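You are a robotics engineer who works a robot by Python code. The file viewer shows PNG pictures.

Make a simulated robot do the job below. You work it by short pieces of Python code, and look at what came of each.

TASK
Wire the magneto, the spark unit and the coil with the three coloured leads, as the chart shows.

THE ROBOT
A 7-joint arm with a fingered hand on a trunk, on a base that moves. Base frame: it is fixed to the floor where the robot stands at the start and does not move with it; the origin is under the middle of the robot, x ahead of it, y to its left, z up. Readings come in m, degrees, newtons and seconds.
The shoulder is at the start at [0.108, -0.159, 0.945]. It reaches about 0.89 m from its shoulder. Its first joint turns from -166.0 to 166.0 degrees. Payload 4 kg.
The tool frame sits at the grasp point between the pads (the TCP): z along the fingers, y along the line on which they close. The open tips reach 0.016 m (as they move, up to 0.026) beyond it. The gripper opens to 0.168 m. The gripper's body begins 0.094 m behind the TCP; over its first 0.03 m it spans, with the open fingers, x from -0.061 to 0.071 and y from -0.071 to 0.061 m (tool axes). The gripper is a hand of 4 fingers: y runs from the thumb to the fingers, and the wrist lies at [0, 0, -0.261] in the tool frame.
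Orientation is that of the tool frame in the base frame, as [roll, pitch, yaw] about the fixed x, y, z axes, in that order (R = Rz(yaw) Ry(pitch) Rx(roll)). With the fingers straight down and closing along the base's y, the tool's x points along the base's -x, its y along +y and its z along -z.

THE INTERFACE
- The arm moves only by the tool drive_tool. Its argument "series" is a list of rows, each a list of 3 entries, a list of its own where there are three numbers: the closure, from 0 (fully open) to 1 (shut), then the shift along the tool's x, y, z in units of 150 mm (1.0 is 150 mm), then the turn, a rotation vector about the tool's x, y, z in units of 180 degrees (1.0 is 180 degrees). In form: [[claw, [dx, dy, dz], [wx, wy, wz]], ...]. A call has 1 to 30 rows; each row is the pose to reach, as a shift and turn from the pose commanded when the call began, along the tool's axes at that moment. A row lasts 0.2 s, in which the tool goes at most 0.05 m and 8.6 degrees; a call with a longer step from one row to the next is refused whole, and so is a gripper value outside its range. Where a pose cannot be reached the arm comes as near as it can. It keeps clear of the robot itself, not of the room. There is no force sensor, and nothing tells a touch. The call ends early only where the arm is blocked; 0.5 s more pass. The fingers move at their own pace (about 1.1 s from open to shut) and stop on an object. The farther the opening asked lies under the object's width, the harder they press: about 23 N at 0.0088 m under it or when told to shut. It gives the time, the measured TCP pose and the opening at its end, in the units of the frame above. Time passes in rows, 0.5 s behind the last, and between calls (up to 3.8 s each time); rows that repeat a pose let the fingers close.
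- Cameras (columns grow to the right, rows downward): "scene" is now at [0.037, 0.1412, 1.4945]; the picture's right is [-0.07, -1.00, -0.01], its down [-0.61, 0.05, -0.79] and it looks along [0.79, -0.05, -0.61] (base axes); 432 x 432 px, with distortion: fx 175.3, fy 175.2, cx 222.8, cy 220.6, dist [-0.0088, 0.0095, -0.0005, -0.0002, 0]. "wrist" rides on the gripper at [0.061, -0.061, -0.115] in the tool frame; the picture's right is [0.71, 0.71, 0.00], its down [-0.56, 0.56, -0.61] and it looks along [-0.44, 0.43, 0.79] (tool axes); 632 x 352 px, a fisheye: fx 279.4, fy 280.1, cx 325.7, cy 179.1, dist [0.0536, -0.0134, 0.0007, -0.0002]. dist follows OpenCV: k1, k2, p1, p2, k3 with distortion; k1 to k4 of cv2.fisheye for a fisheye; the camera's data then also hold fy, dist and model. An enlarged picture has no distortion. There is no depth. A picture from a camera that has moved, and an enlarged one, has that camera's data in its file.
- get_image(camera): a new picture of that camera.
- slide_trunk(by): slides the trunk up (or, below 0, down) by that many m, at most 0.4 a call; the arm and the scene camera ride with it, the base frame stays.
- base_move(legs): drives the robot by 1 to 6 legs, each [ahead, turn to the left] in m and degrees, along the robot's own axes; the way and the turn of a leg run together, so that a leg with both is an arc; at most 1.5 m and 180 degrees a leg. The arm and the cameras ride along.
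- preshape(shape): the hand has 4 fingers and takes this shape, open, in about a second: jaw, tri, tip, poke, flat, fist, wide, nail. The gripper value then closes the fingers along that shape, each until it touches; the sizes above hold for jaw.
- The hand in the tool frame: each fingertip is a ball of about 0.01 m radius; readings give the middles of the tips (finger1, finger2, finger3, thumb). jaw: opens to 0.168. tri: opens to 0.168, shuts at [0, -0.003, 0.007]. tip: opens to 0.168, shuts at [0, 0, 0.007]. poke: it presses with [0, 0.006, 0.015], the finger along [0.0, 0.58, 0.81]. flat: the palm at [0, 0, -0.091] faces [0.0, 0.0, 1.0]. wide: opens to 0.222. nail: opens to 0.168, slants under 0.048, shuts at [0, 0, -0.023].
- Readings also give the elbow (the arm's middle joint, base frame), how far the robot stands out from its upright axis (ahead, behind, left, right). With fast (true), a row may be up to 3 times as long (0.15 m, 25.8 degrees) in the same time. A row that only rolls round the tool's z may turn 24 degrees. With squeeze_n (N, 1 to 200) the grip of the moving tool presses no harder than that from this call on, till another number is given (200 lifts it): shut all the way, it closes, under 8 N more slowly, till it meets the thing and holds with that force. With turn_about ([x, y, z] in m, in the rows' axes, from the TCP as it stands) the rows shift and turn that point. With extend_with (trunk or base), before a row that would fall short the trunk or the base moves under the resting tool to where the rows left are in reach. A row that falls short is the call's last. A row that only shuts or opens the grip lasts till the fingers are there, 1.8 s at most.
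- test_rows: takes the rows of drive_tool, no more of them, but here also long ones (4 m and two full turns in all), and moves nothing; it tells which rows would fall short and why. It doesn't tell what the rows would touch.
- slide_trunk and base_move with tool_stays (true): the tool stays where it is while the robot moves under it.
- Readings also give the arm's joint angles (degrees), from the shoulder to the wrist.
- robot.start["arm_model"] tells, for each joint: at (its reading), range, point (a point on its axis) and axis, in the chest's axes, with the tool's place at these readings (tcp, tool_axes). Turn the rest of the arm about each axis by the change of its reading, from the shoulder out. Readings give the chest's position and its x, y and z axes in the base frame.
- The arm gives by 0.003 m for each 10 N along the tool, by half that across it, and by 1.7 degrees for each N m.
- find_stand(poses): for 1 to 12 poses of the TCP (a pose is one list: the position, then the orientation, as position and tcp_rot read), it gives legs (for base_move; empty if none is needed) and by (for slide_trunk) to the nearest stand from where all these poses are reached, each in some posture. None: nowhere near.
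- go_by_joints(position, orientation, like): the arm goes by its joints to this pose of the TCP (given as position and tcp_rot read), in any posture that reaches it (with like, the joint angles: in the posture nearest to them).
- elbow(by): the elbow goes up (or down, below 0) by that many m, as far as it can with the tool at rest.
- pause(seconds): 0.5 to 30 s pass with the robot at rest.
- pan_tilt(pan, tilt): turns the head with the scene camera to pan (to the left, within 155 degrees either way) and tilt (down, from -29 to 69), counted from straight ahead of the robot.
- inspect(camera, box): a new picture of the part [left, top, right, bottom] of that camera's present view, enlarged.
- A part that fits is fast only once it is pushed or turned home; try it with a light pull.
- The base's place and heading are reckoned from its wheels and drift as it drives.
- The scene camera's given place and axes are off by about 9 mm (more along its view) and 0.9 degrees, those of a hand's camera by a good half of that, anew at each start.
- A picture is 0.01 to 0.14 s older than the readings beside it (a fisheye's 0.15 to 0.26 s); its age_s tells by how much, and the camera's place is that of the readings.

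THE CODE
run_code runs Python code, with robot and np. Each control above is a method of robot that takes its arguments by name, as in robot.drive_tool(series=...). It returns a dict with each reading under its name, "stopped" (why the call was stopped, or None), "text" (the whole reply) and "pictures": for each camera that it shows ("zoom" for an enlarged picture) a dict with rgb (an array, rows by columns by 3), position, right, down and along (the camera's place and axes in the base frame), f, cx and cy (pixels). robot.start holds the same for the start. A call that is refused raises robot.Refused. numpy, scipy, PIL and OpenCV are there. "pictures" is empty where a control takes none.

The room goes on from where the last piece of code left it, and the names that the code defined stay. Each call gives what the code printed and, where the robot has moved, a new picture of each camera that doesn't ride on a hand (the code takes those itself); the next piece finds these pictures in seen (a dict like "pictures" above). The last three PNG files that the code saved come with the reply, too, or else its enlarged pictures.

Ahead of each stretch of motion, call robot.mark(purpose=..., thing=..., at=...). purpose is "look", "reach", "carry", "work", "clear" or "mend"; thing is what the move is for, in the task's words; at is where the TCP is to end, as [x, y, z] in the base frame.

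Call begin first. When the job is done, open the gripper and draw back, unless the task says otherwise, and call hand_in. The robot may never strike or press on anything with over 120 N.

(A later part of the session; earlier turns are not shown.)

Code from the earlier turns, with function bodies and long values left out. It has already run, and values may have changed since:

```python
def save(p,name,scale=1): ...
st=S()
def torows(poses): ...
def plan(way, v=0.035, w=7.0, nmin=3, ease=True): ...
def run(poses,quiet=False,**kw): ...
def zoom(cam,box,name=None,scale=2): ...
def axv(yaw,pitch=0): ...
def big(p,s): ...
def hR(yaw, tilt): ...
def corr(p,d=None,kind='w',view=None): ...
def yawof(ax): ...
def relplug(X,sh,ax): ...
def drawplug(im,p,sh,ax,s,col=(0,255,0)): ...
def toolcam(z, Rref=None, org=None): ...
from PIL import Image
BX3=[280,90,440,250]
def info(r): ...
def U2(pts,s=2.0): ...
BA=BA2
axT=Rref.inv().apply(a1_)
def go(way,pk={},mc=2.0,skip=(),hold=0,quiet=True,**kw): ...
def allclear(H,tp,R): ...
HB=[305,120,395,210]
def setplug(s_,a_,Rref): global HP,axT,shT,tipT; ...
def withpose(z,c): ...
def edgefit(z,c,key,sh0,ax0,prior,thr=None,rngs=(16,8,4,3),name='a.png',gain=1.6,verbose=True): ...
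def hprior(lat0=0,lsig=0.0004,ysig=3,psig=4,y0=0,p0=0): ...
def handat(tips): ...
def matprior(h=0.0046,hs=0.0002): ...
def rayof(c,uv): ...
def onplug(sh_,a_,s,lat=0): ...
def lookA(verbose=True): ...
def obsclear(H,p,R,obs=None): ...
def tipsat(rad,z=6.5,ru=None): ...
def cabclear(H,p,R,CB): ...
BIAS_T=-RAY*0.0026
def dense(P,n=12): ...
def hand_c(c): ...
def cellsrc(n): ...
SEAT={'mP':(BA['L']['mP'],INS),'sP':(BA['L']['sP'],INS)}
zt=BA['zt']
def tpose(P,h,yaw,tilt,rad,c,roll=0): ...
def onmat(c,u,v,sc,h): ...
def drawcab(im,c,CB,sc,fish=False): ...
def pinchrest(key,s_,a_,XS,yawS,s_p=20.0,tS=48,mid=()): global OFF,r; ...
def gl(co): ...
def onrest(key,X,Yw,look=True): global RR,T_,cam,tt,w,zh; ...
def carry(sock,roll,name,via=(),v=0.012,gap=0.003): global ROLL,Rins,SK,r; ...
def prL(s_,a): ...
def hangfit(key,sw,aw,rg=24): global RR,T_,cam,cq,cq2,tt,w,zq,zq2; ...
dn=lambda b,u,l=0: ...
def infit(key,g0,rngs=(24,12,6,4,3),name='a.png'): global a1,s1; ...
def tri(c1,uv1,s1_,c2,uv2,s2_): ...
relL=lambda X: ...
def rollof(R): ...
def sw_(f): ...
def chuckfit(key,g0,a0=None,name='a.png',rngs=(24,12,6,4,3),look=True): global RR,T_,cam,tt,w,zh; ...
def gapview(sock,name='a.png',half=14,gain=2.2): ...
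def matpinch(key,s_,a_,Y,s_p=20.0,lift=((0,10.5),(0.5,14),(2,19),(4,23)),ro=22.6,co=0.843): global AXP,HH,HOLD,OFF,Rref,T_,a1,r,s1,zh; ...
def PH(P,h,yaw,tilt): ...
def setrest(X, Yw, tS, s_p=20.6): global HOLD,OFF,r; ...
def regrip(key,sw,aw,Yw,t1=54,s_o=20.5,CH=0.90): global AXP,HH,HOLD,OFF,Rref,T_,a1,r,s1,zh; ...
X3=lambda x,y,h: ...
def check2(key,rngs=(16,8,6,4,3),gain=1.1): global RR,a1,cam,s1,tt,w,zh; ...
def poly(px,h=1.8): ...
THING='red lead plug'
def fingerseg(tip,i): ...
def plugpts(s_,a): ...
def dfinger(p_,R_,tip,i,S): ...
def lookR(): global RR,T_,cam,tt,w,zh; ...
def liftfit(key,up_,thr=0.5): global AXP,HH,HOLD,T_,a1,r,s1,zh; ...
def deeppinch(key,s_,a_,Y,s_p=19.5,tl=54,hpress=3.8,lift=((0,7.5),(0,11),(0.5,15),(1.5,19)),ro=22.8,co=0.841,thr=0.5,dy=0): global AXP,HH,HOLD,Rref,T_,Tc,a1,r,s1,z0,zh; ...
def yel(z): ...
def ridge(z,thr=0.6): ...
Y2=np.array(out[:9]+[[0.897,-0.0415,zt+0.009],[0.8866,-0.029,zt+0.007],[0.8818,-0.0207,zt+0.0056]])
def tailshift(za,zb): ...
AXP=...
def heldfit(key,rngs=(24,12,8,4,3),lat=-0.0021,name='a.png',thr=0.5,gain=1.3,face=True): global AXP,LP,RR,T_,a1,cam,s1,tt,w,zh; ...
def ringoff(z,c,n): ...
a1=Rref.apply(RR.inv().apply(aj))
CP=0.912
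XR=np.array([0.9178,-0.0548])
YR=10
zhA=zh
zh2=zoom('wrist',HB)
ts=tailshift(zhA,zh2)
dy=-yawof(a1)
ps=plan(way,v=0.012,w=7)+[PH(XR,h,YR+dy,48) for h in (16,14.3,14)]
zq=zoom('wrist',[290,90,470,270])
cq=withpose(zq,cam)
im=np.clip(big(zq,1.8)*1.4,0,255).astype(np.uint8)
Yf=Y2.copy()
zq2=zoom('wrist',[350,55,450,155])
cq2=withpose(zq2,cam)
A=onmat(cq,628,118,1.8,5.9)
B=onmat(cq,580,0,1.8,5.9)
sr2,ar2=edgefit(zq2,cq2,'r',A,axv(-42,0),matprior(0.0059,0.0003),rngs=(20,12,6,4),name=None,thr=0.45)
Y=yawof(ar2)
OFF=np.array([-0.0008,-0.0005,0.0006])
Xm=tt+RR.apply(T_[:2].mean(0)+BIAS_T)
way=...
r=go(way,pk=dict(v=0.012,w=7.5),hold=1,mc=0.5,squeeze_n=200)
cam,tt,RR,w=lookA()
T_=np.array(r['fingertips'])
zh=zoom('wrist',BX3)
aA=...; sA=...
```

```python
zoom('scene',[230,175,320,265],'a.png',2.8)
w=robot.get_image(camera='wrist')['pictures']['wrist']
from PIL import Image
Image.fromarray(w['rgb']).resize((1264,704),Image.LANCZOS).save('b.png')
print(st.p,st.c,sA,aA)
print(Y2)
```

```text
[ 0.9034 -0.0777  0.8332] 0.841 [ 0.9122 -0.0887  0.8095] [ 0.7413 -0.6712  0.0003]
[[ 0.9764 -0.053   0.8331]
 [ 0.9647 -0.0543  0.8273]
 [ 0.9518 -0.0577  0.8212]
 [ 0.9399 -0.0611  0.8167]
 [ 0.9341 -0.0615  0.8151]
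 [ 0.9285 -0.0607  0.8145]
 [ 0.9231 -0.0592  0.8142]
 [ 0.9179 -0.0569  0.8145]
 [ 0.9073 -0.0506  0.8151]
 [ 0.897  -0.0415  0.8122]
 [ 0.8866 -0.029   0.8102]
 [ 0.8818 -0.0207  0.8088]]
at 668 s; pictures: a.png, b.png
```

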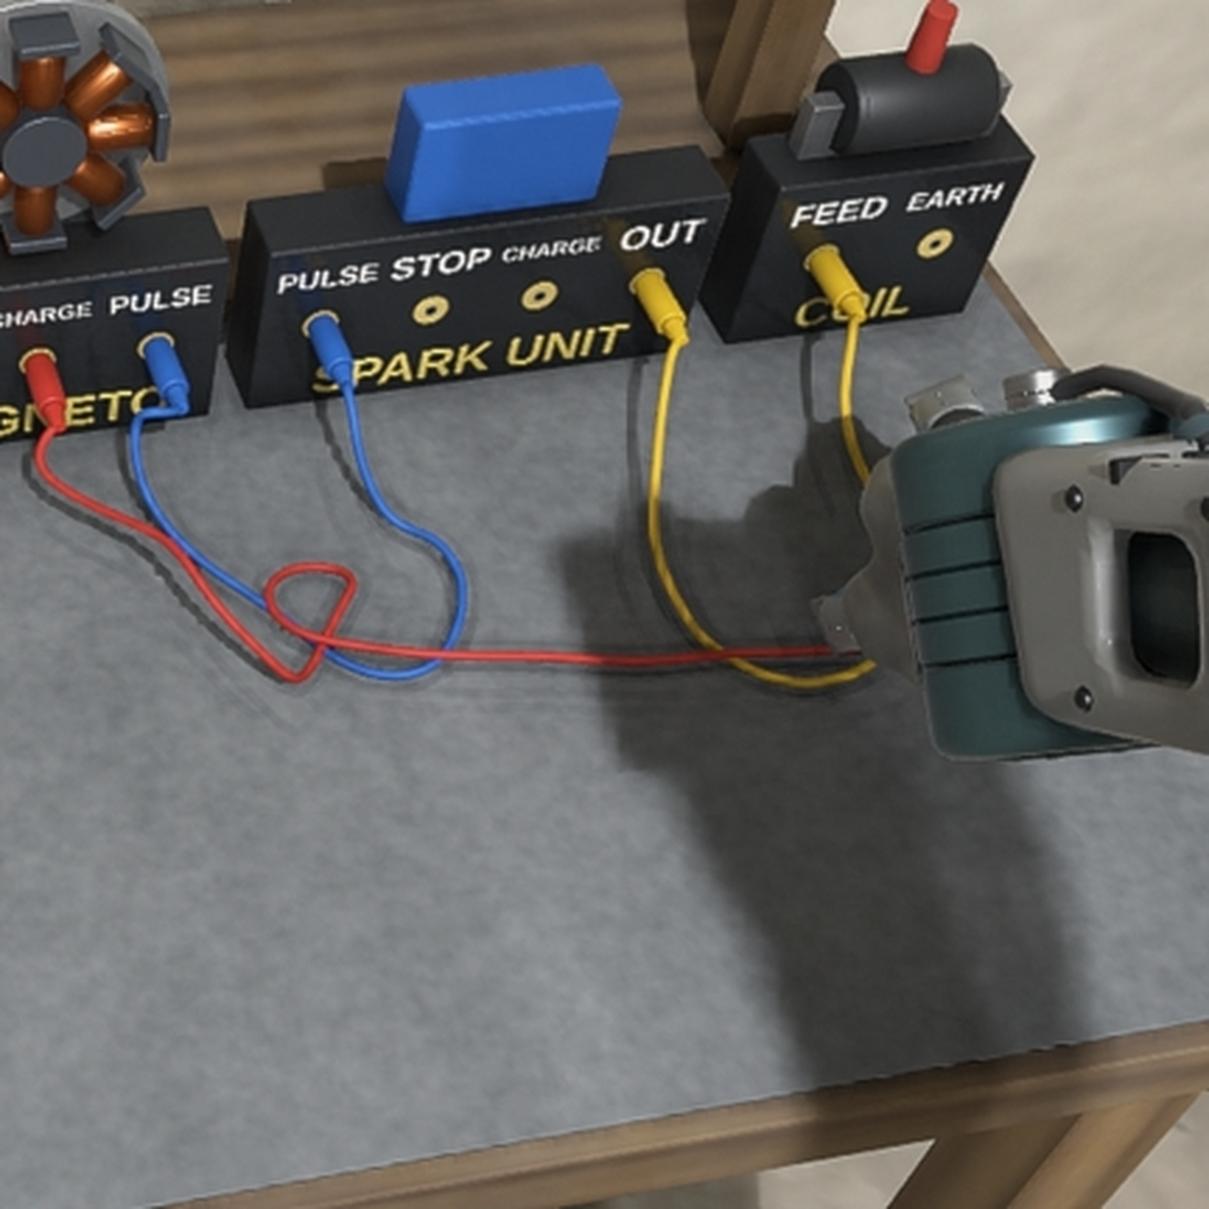

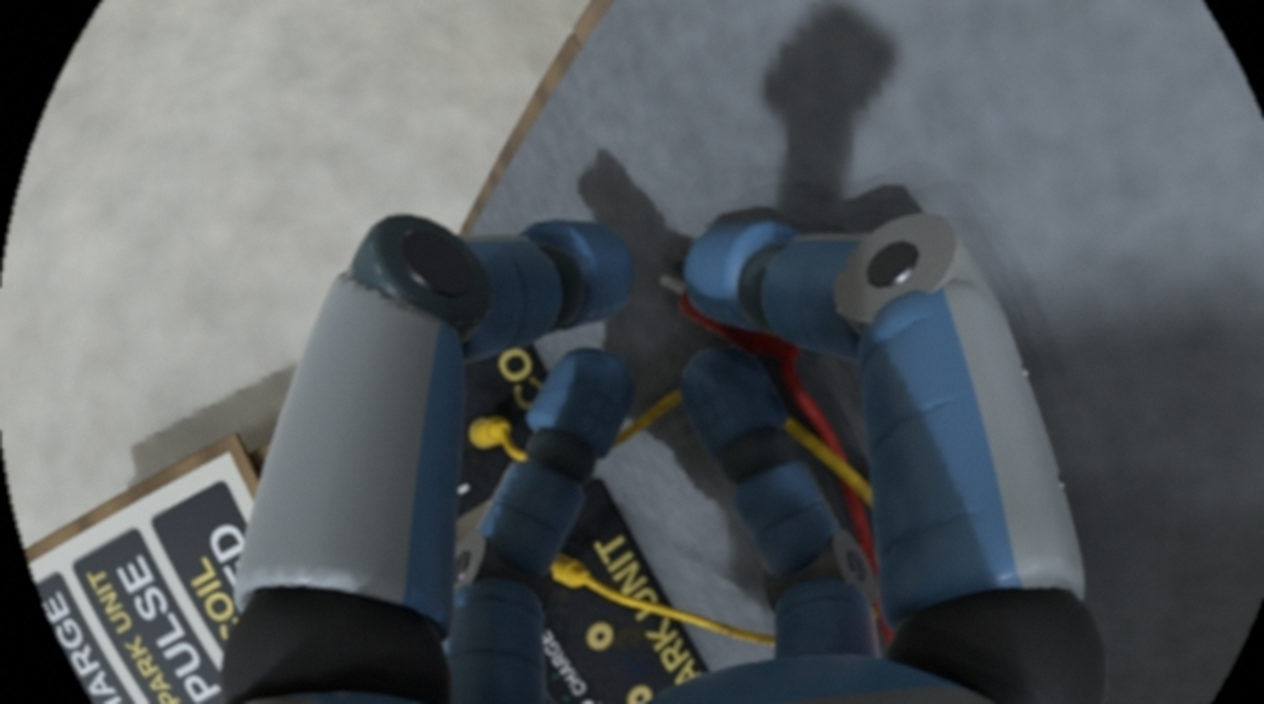

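```python
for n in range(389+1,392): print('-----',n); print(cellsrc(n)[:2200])
print({k:v.round(4) for k,v in BA['L'].items()}); print({k:(v[0].round(4),v[1].round(3)) for k,v in SEAT.items()})
def chk(P,h,yaw,tilt,rad,roll=0):
    c=1-(rad-10)/84; p,R,_=tpose(np.array(P),h,yaw,tilt,rad,c,roll); H=handat(tipsat(rad)+BIAS_T)
    return obsclear(H,p+OFF,R,{k:SEAT[k] for k in ('sO','cF')}),{k:float(v) for k,v in allclear(H,p+OFF,R).items()},cabclear(H,p+OFF,R,Y2)
for a in [((0.955,-0.077),11,-25,48,18.3),((0.955,-0.077),11,-25,48,33),((0.957,-0.05),11,-25,48,33),((0.959,-0.02),11,-25,48,33),((0.959,-0.029),11,-25,48,23),((0.959,-0.029),35,-25,48,23)]:
    print(a,chk(*a))
```

```text
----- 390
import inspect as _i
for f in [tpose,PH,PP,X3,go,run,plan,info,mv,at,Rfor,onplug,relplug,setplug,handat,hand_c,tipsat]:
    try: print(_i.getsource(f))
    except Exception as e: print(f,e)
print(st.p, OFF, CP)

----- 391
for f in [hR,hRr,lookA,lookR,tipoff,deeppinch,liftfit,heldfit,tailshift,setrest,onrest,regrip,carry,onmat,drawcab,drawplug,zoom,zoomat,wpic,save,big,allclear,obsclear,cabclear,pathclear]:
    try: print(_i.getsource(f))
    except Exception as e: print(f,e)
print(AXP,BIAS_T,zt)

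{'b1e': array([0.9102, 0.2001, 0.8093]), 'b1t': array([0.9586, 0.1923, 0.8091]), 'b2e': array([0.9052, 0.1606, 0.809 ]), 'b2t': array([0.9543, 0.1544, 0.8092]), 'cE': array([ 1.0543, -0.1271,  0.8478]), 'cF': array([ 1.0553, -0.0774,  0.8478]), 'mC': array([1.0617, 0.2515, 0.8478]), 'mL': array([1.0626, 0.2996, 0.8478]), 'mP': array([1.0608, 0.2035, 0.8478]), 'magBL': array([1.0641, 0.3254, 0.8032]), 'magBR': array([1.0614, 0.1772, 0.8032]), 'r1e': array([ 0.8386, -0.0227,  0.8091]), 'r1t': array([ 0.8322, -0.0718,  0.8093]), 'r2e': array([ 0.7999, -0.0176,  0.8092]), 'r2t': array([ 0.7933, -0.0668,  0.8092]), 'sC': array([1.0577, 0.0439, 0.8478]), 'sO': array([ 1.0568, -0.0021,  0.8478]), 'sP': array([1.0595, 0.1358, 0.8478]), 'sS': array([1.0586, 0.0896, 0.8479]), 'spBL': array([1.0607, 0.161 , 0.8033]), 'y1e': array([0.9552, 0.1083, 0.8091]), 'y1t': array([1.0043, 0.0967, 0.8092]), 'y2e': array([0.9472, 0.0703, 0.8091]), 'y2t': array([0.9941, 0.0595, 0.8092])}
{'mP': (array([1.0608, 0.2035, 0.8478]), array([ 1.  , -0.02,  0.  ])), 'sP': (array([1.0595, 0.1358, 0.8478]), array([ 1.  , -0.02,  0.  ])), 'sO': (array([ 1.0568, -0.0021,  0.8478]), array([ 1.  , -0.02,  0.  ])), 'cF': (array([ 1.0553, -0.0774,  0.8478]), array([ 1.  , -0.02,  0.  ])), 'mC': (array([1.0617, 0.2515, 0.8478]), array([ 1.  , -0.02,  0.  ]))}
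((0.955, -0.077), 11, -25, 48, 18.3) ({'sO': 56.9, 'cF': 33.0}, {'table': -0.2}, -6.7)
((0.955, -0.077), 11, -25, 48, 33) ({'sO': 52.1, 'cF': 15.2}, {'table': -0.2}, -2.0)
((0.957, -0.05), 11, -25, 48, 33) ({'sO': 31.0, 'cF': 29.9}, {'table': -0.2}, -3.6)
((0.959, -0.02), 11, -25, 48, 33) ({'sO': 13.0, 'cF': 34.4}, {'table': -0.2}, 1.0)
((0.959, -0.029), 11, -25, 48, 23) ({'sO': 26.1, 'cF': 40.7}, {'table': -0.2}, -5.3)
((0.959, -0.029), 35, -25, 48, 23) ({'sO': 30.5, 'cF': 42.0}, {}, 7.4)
at 668 s; pictures: none, as the robot has not moved
```

```python
e=tt-st.p; OFF=np.array([e[0],e[1],0.0009]); Y=yawof(aA); P=lambda s:onplug(sA,aA,s)
print([relplug(tt+RR.apply(t+BIAS_T),sA,aA).round(1) for t in T_[:2]])
rows=[tpose(P(20.3),h,Y,48,22.6,0.841) for h in (14,11.2,10.0)]
cl=[tpose(P(20.0),9.8,Y,48,20,CP),tpose(P(19.7),9.7,Y,48,18.6,CP)]
way=[tpose(np.array([0.915,-0.0795]),10.8,-37,48,18.6,CP),tpose(np.array([0.937,-0.081]),11,-30,48,18.6,CP),tpose(np.array([0.958,-0.079]),11,-24,48,18.6,CP)]
t=robot.test_rows(series=torows(rows+cl+way))['text']; print(t[:100]); assert t.startswith('every')
robot.mark(purpose='mend',thing=THING+': slide it along the mat to free its strand from the yellow lead',at=list(way[-1][0]))
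r=run(rows,quiet=True,squeeze_n=200); info(r)
r=run(cl,quiet=True,squeeze_n=4); info(r); z0=zoom('wrist',HB); Tc=np.array(r['fingertips'])
Rref=hR(0,48); LPc=Rref.apply(Tc[:2].mean(0)+BIAS_T)
s1,a1=edgefit(z0,toolcam(z0,Rref),'r',LPc+np.array([20,0,-4.4])*1e-3,axv(0,0),hprior(LPc[1]-0.0004,0.0004,3,1,0,0),name='b.png',rngs=(30,16,8,4,3),gain=1.4,thr=0.5)
print('at closing s,lat,o',relplug(LPc,s1,a1).round(1))
```

```text
[array([ 19.2, -16.8,  10.8]), array([19.6, 14.2, 10.5])]
every row is in reach
fingertips at the last pose, as now bent (base frame): [[0.951, -0.09, 0.81], 
668.6 err [-1.5 -1.3  1.8] rot [-0.1 -0.2 -0.1] w 0.0252 h [10.4  9.6 32.8 31.9] [[21.1, -0.7, 6.5], [0.5, 22.0, 6.1], [-23.7, -0.1, 7.9], [0.0, -21.6, 7.5]]
669.4 err [-0.7 -1.   2. ] rot [ 0.  -0.3 -0.1] w 0.014 h [ 8.9  9.6 27.1 27.3] [[17.9, 0.7, 6.9], [-0.5, 17.4, 7.2], [-17.5, 1.1, 7.3], [0.3, -17.0, 7.1]]
sh [ 15.02  -1.53 -17.34] yaw,pitch [0.4 0.3] sd [0.29 0.23 0.23 0.42 0.46] n 89 rms 0.036 tip [ 28.42  -1.44 -17.28] s23 [ -7.98  -1.69 -17.45]
at closing s,lat,o [19.5  0.4  4.9]
at 669 s; pictures: scene, b.png
```

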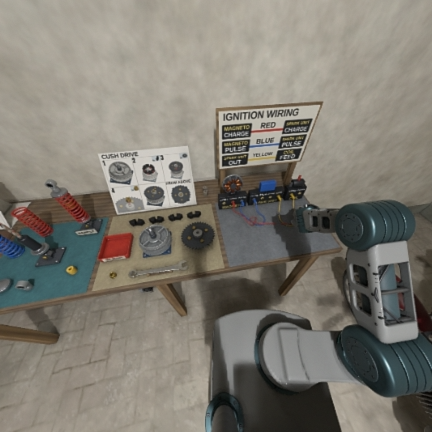

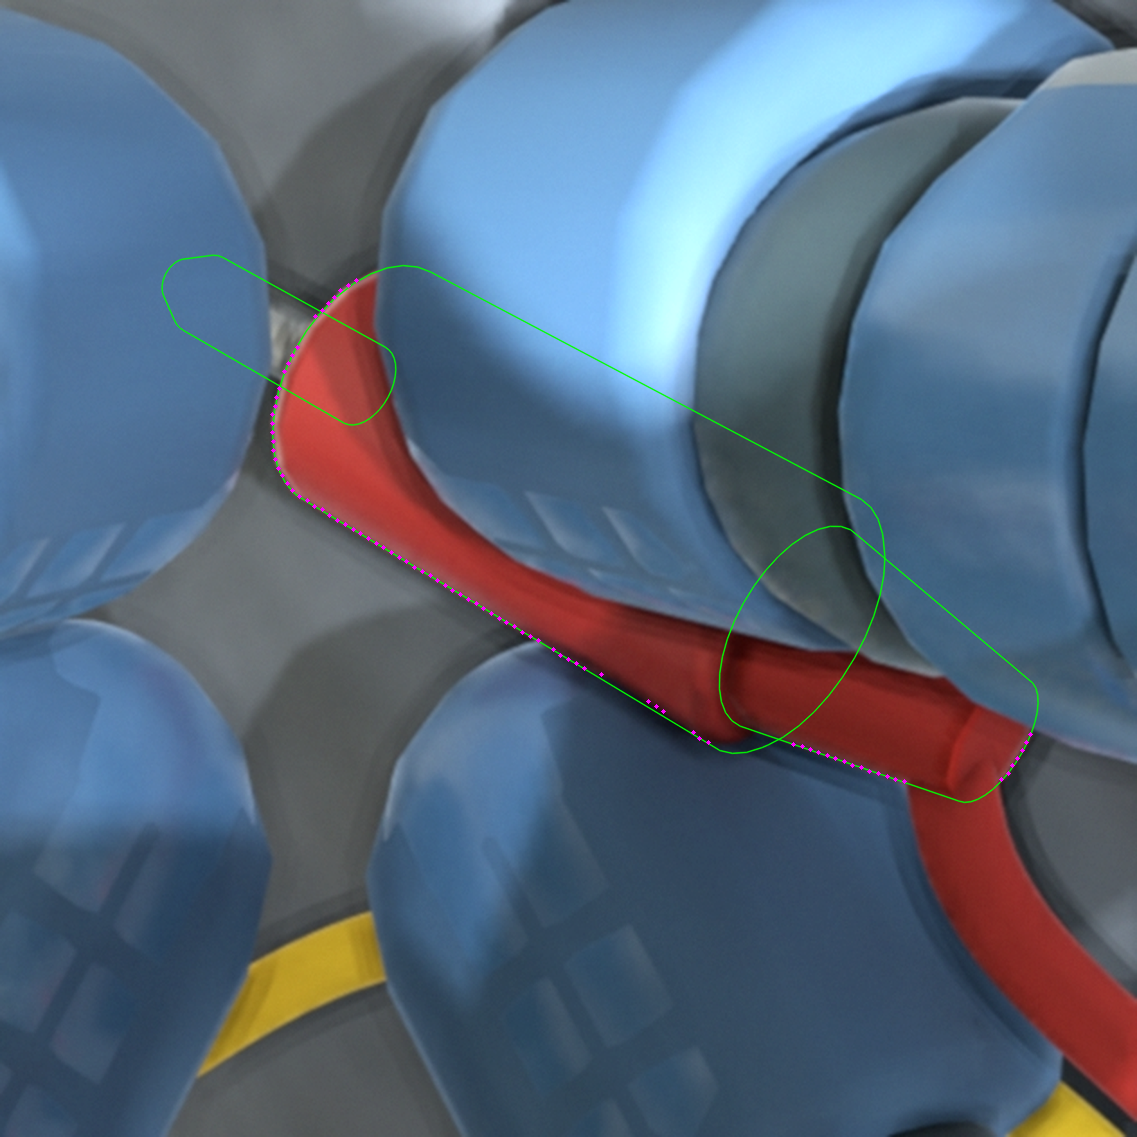

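```python
OFF=np.array([0.0,-0.0015,0.0012]); cD=0.918
way=[tpose(np.array([0.915,-0.0795]),10.3,-37,48,18.0,cD),tpose(np.array([0.937,-0.081]),10.5,-30,48,18.0,cD),tpose(np.array([0.958,-0.079]),10.5,-24,48,18.0,cD)]
ps=plan(way,v=0.008,w=5); print(len(ps))
r=run(ps,quiet=True,squeeze_n=4); info(r)
cam,tt,RR,w=lookA(); save(w,'b.png',2); T_=np.array(r['fingertips']); zh=zoom('wrist',HB); save(zh,'a.png',1.8)
zoom('scene',[230,175,320,265],'c.png',2.8)
```

```text
10
671.8 err [-3.4 -1.1  1.9] rot [-0.2  0.  -0.3] w 0.0135 h [ 9.3  9.4 27.2 27.5] [[17.3, 0.2, 7.4], [0.2, 17.5, 7.0], [-16.1, -0.1, 7.0], [0.3, -17.0, 7.1]]
n 22 rings 2 y -0.139 0.113 shift [-0.88  1.78 -0.48] sd [0.39 0.32 0.46] rot [ 0.29  0.07 -0.35] rms 0.8
true-cmd [-2.75 -2.09  0.94] [ 0.07 -0.02 -0.61]
at 672 s; pictures: scene, b.png, a.png, c.png
```

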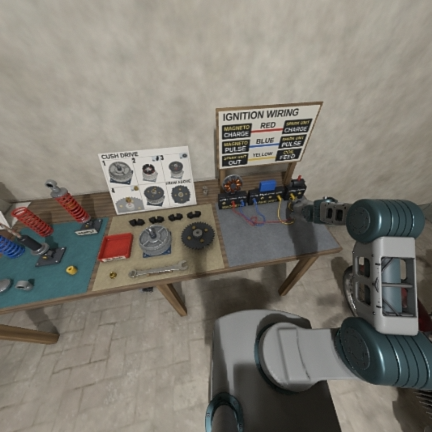

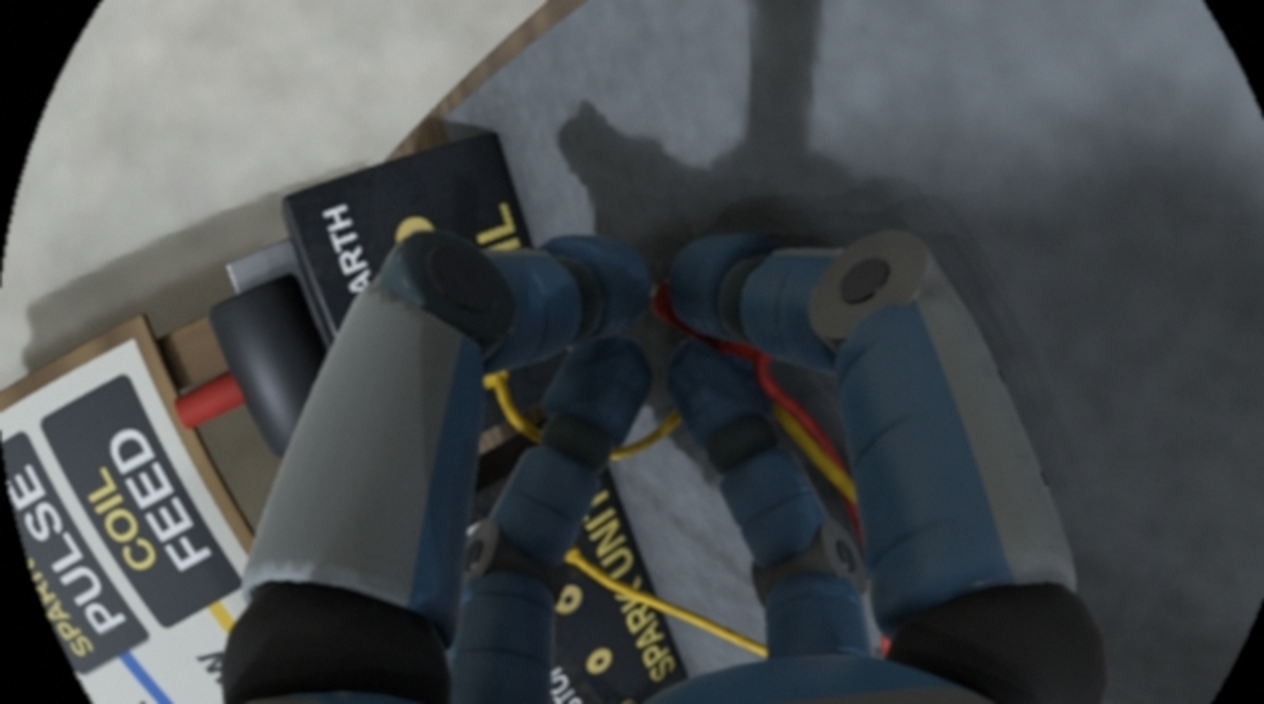

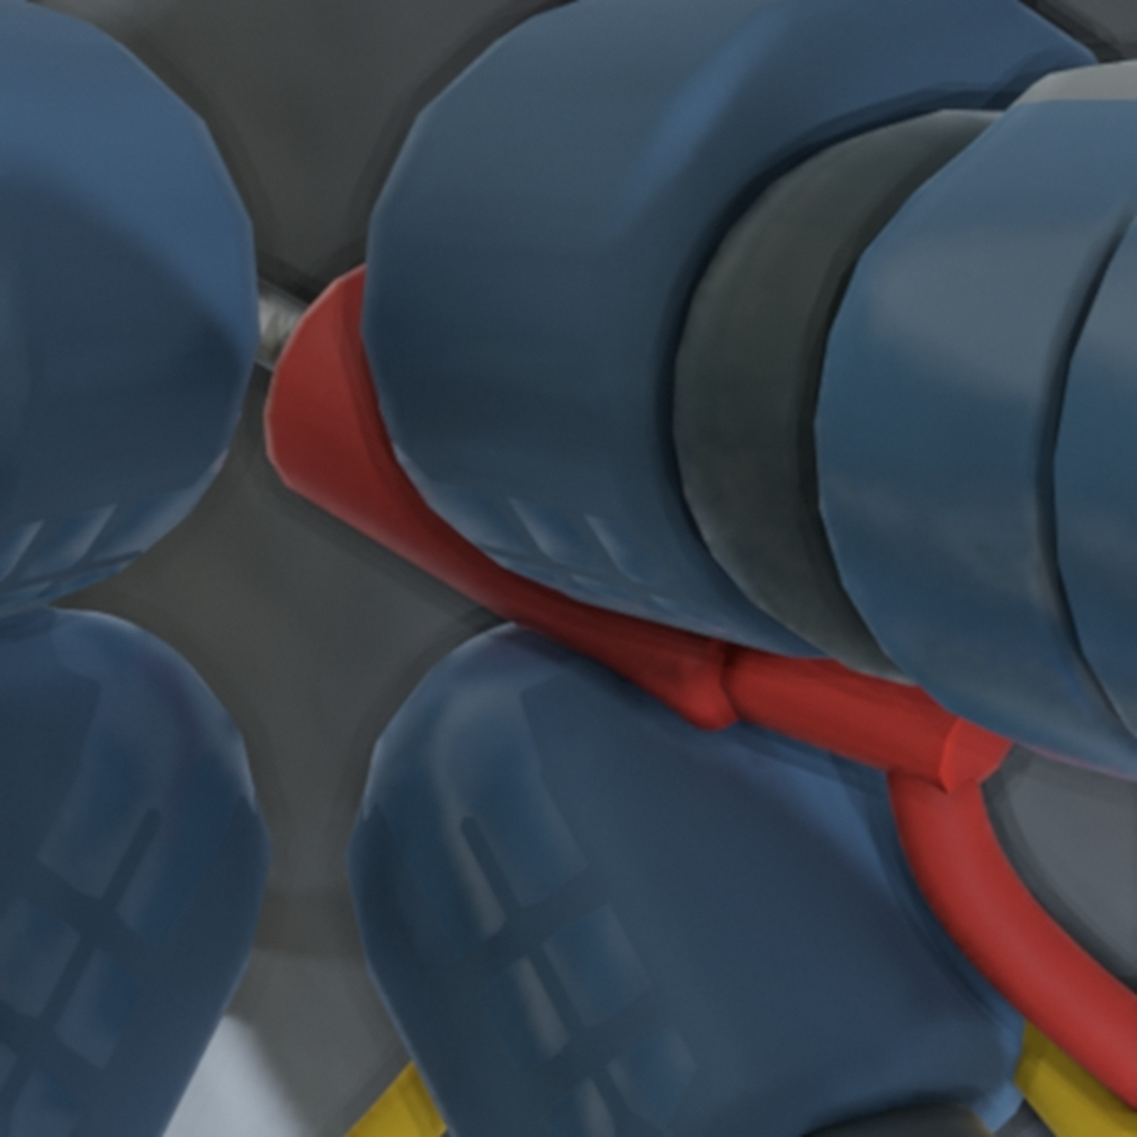

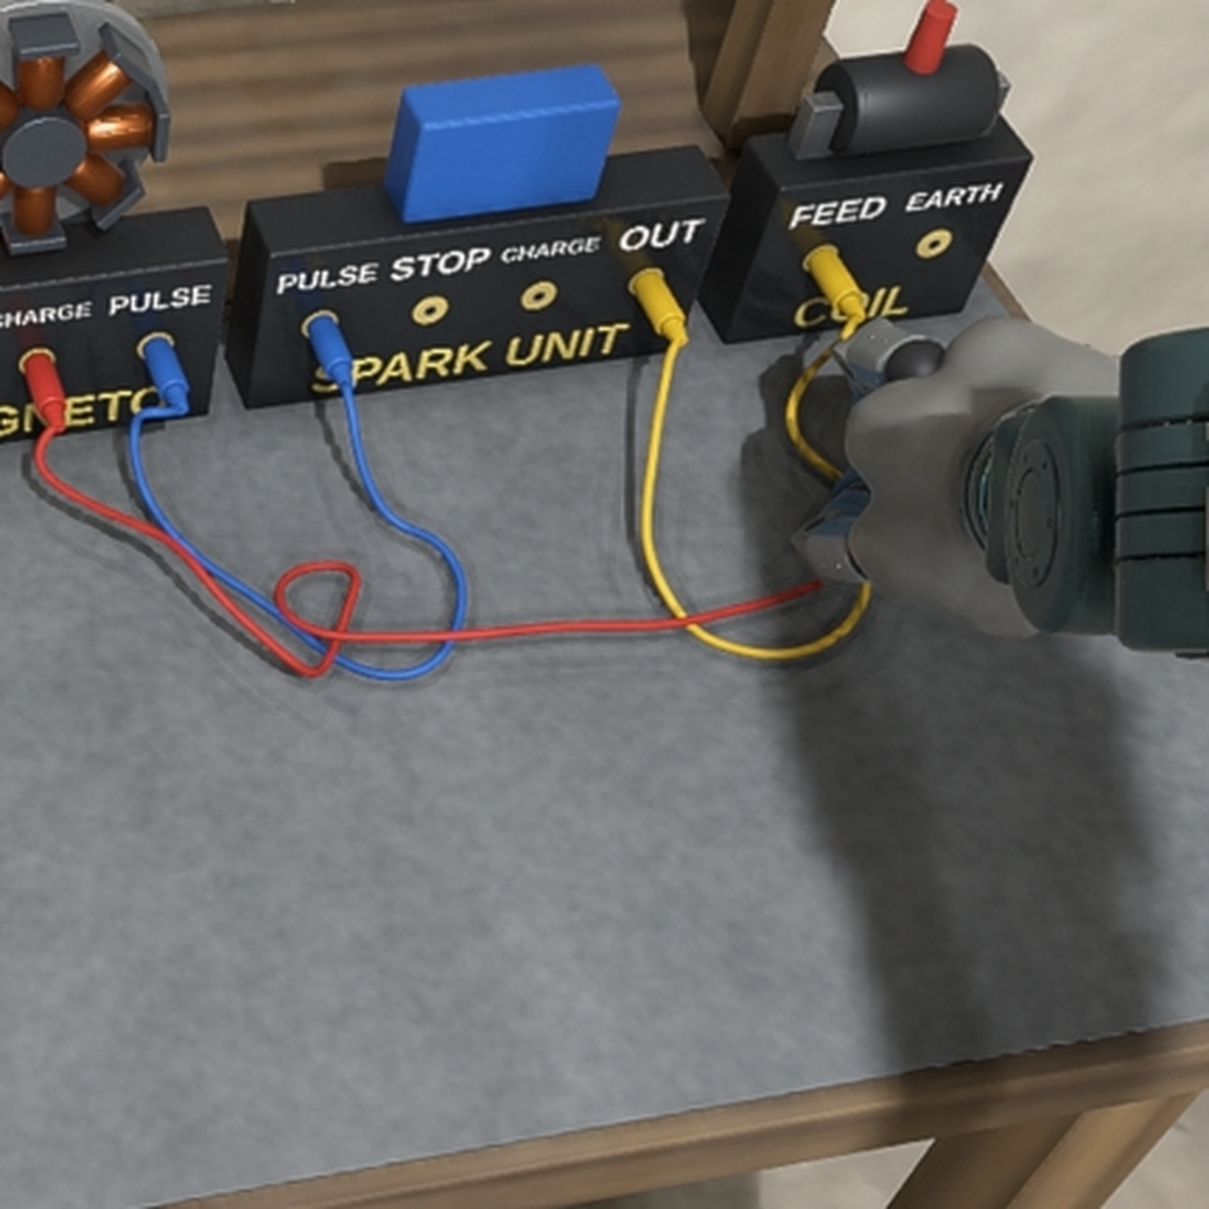

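```python
zq=zoom('wrist',[290,130,470,310]); cq=withpose(zq,cam); im=np.clip(big(zq,1.8)*1.6,0,255).astype(np.uint8); drawcab(im,cq,Y2,1.8); Image.fromarray(im).save('a.png')
zs=zoom('scene',[275,192,305,228]); cs=corr(zs,kind='s',view='s8'); im=np.clip(big(zs,2.4)*1.4,0,255).astype(np.uint8); drawcab(im,cs,Y2,2.4); Image.fromarray(im).save('b.png')
print([ (tt+RR.apply(t+BIAS_T)-[0,0,zt]).round(4) for t in T_])
```

```text
[array([ 0.9511, -0.0909,  0.0099]), array([ 0.9608, -0.0686,  0.0101]), array([ 0.975 , -0.0762,  0.0279]), array([ 0.9655, -0.0977,  0.0281])]
at 672 s; pictures: a.png, b.png
```

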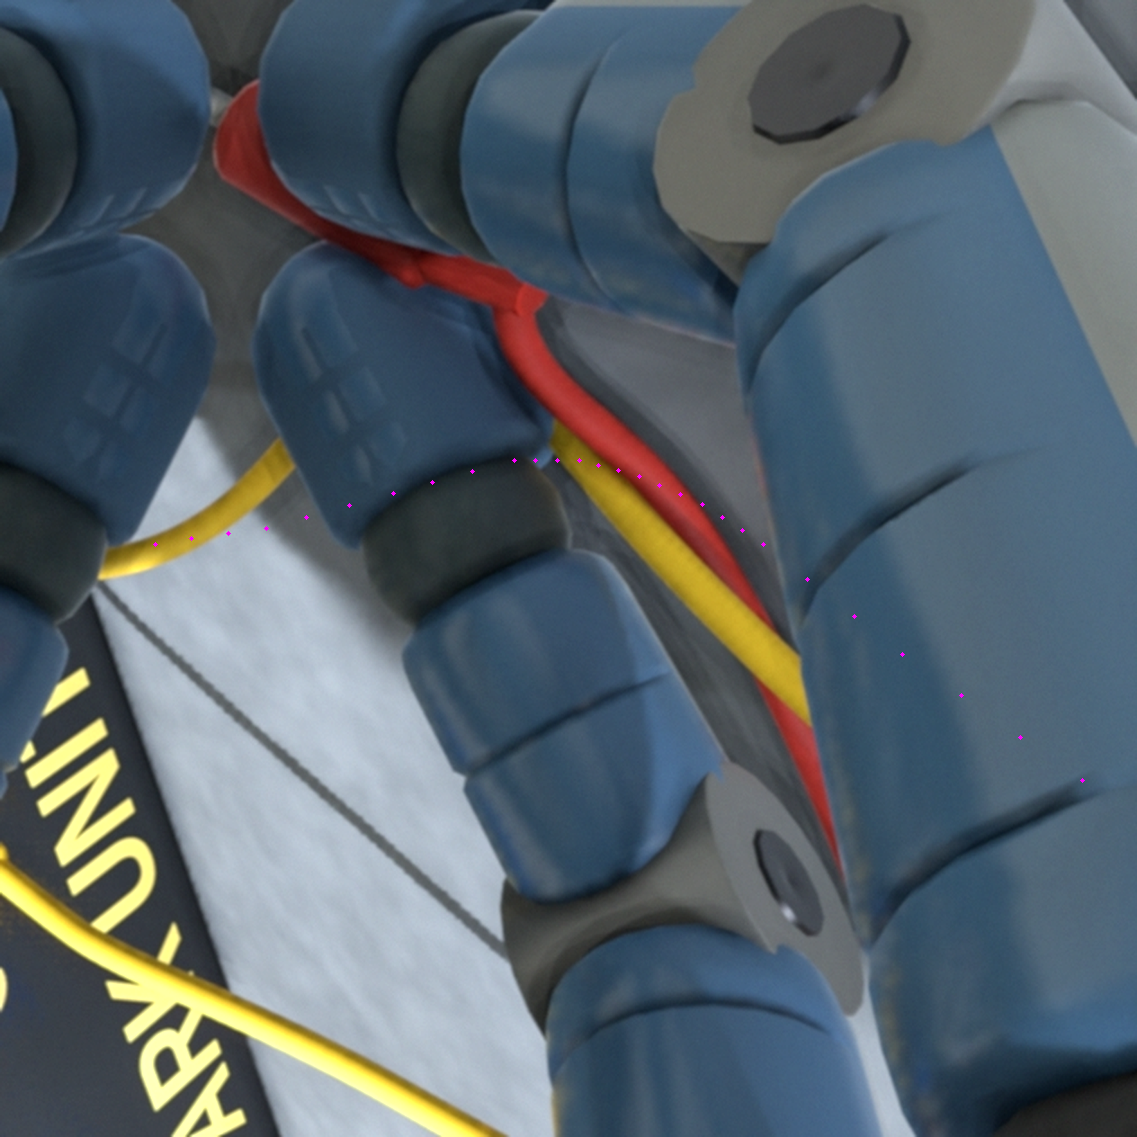

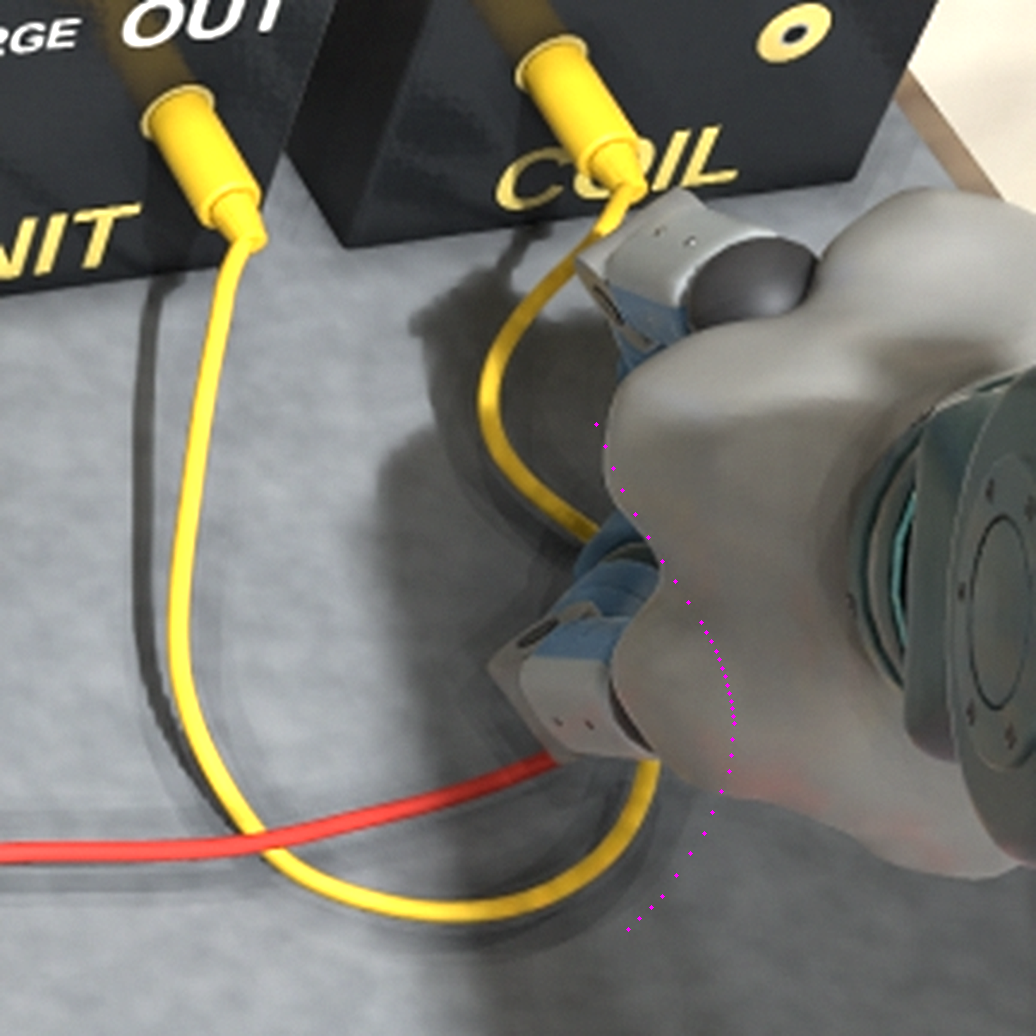

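```python
OFF=np.array([-0.002,-0.002,0.001]); Pm=np.array([0.956,-0.0797])
rows=[tpose(Pm,11,-24,48,21,0.84),tpose(Pm,14,-24,48,23,0.83),tpose(Pm+[-0.003,0.0],22,-24,48,25,0.81),tpose(Pm+[-0.006,0.001],31,-24,48,28,0.78),tpose(Pm+[-0.008,0.002],38,-24,48,31,0.75),tpose(Pm+[-0.008,0.002],39,-24,48,31,0.75)]
print([min(obsclear(hand_c(c),p+OFF,R,SEAT).values()) for p,R,c in rows])
r=run(rows,quiet=True,squeeze_n=200); info(r)
cam,tt,RR,w=lookA(); save(w,'c.png',2); T_=np.array(r['fingertips'])
zq=zoom('wrist',[280,60,480,260]); cq=withpose(zq,cam); im=np.clip(big(zq,1.8)*1.6,0,255).astype(np.uint8); drawcab(im,cq,Y2,1.8); Image.fromarray(im).save('a.png')
zs=zoom('scene',[275,192,305,228]); cs=corr(zs,kind='s',view='s8'); im=np.clip(big(zs,2.4)*1.4,0,255).astype(np.uint8); drawcab(im,cs,Y2,2.4); Image.fromarray(im).save('b.png')
```

```text
[26.7, 24.4, 25.0, 27.9, 31.7, 32.3]
673.4 err [-2.1 -1.3  0.8] rot [-0.  -0.2 -0.1] w 0.0407 h [37.5 35.9 68.8 68.9] [[29.9, 0.0, 6.8], [0.4, 31.8, 7.4], [-29.6, 0.1, 6.9], [0.7, -30.7, 7.0]]
n 35 rings 2 y -0.139 0.113 shift [ 0.98  0.05 -1.82] sd [0.35 0.3  0.38] rot [ 0.12 -0.06  0.06] rms 0.83
true-cmd [-0.57 -0.03 -1.48] [ 0.05 -0.15 -0.04]
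at 673 s; pictures: scene, c.png, a.png, b.png
```

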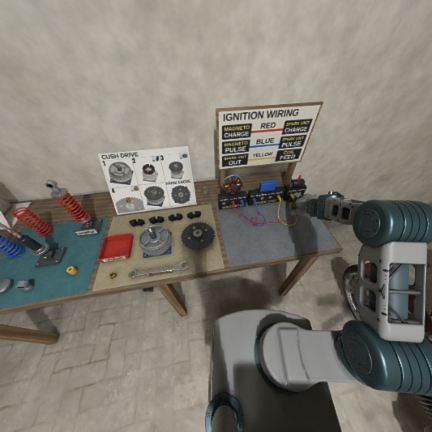

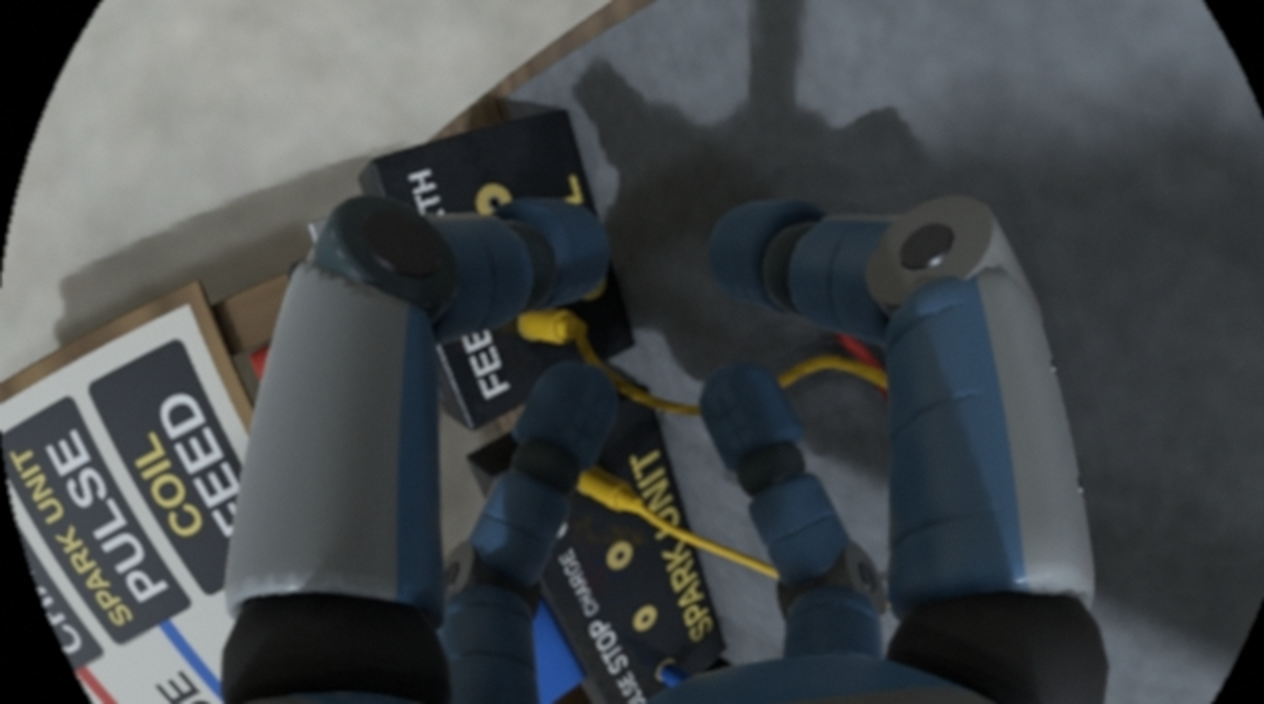

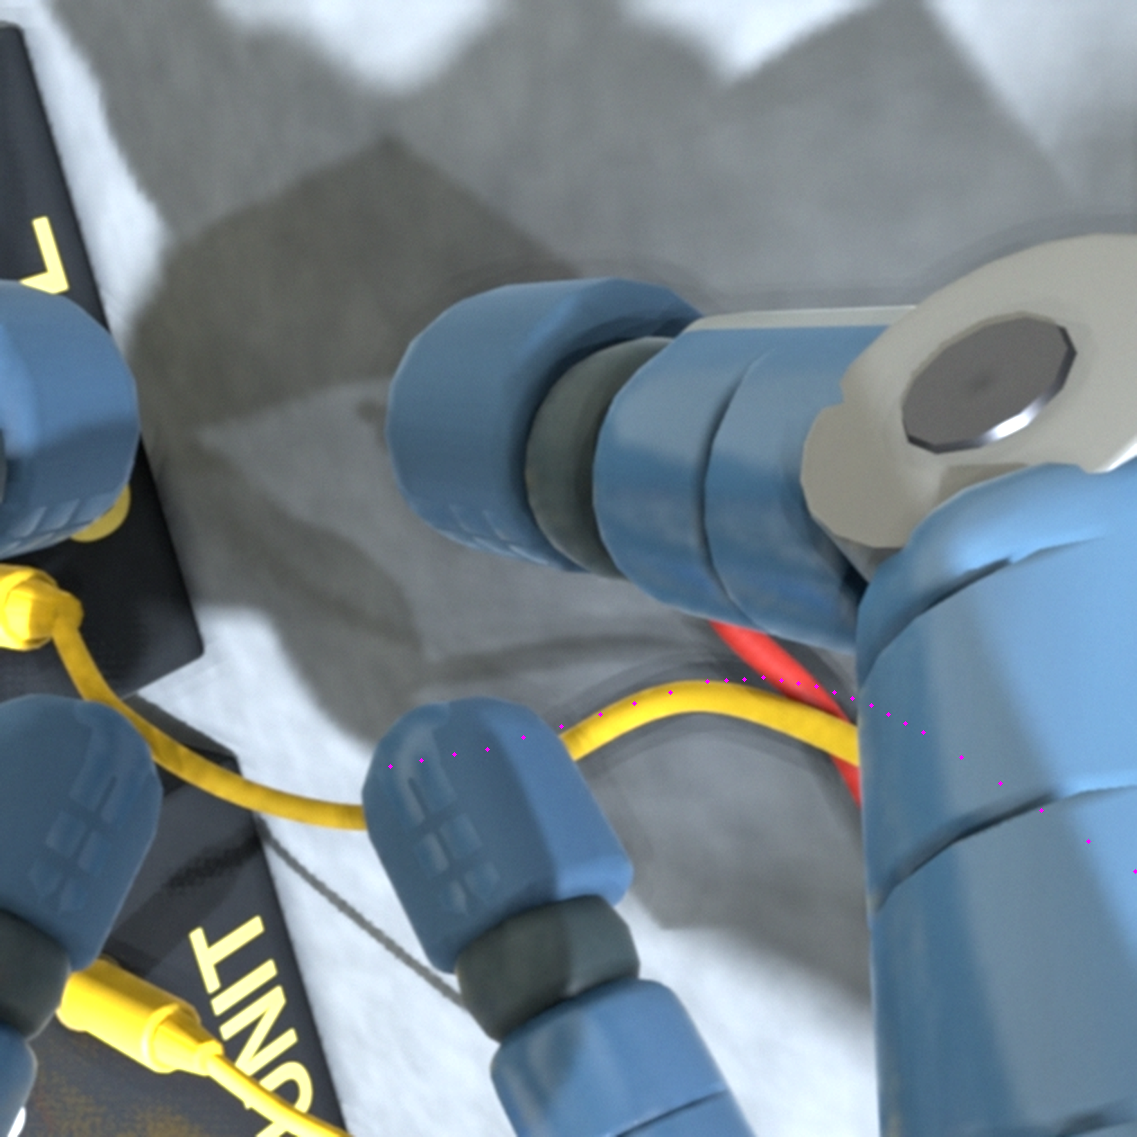

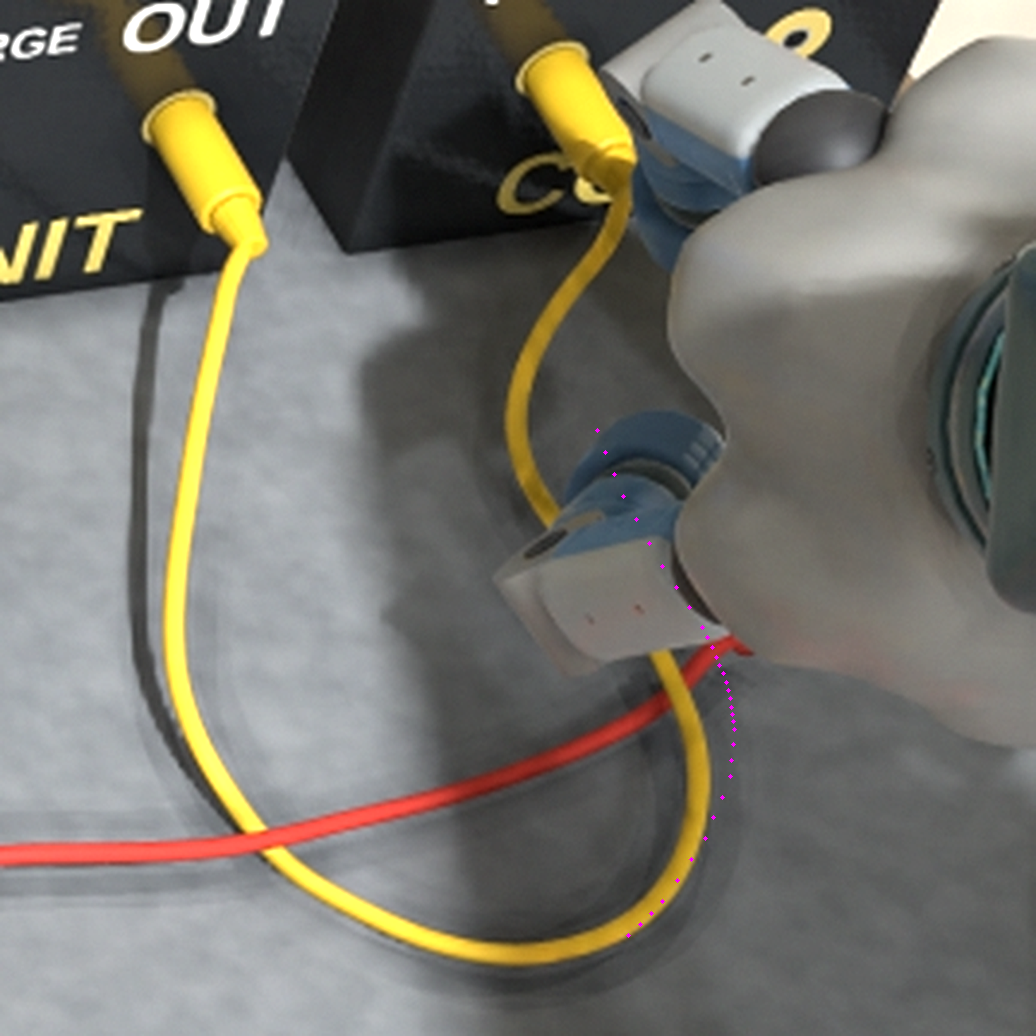

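```python
from scipy.interpolate import splprep,splev
def curve(P,n=200):
    P=np.array(P,float); tck,u=splprep(P.T,s=0,k=min(3,len(P)-1)); return np.array(splev(np.linspace(0,1,n),tck)).T
def tri2(cw,PW,scw,cs,PS,scs):
    DS=np.array([rayof(cs,U2([p],scs)[0]) for p in curve(PS,400)]); out=[]
    for p in PW:
        d=rayof(cw,U2([p],scw)[0]); n=np.cross(d,DS); dist=np.abs(n@(cs['position']-cw['position']))/np.linalg.norm(n,axis=1)
        ts=np.einsum('ij,ij->i',np.cross(cs['position']-cw['position'],DS),n)/np.einsum('ij,ij->i',n,n); X=cw['position']+ts[:,None]*d
        ok=(X[:,2]>zt-0.004)&(X[:,2]<zt+0.055); j=np.argmin(np.where(ok,dist,9)); out.append(X[j]); print(p,(X[j]-[0,0,zt]).round(4),'miss',round(dist[j]*1e3,1),j)
    return np.array(out)
PSy=[(622,190),(605,245),(555,310),(522,375),(517,440),(535,500),(560,540),(615,600),(662,658),(690,720),(699,790),(680,865),(620,928),(520,953),(400,932),(300,875),(225,795),(180,690),(178,570),(198,430),(240,260)]
Yn=tri2(cq,[(65,630),(95,690),(170,757),(260,797),(360,817),(570,747),(640,708),(700,695),(770,706),(850,742)],1.8,cs,PSy,2.4)
print('red',[onmat(cs,u,v,2.4,3).round(4) for u,v in ((745,648),(725,650),(680,695),(560,757),(400,808),(260,838))])
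print('red w',[onmat(cq,u,v,1.8,3).round(4) for u,v in ((735,630),(800,685),(848,780))])
```

```text
(65, 630) [ 1.0202 -0.0746  0.0445] miss 0.1 1
(95, 690) [ 1.0109 -0.0679  0.0478] miss 0.3 6
(170, 757) [ 1.0016 -0.0579  0.0453] miss 0.3 20
(260, 797) [ 0.9959 -0.0488  0.0372] miss 0.3 36
(360, 817) [ 0.9873 -0.0428  0.0284] miss 0.1 52
(570, 747) [ 0.9645 -0.048   0.0105] miss 0.2 87
(640, 708) [ 0.955  -0.0532  0.0073] miss 0.2 101
(700, 695) [ 0.947  -0.0553  0.0061] miss 0.4 110
(770, 706) [ 0.9375 -0.0554  0.0068] miss 0.2 120
(850, 742) [ 0.9276 -0.0531  0.0084] miss 0.3 128
red [array([ 0.9419, -0.0741,  0.8062]), array([ 0.9422, -0.0703,  0.8062]), array([ 0.9337, -0.0571,  0.8062]), array([ 0.9243, -0.0291,  0.8062]), array([0.9189, 0.0042, 0.8062]), array([0.9175, 0.0315, 0.8062])]
red w [array([ 0.943 , -0.0625,  0.8062]), array([ 0.9359, -0.0564,  0.8062]), array([ 0.9319, -0.0451,  0.8062])]
at 673 s; pictures: none, as the robot has not moved
```

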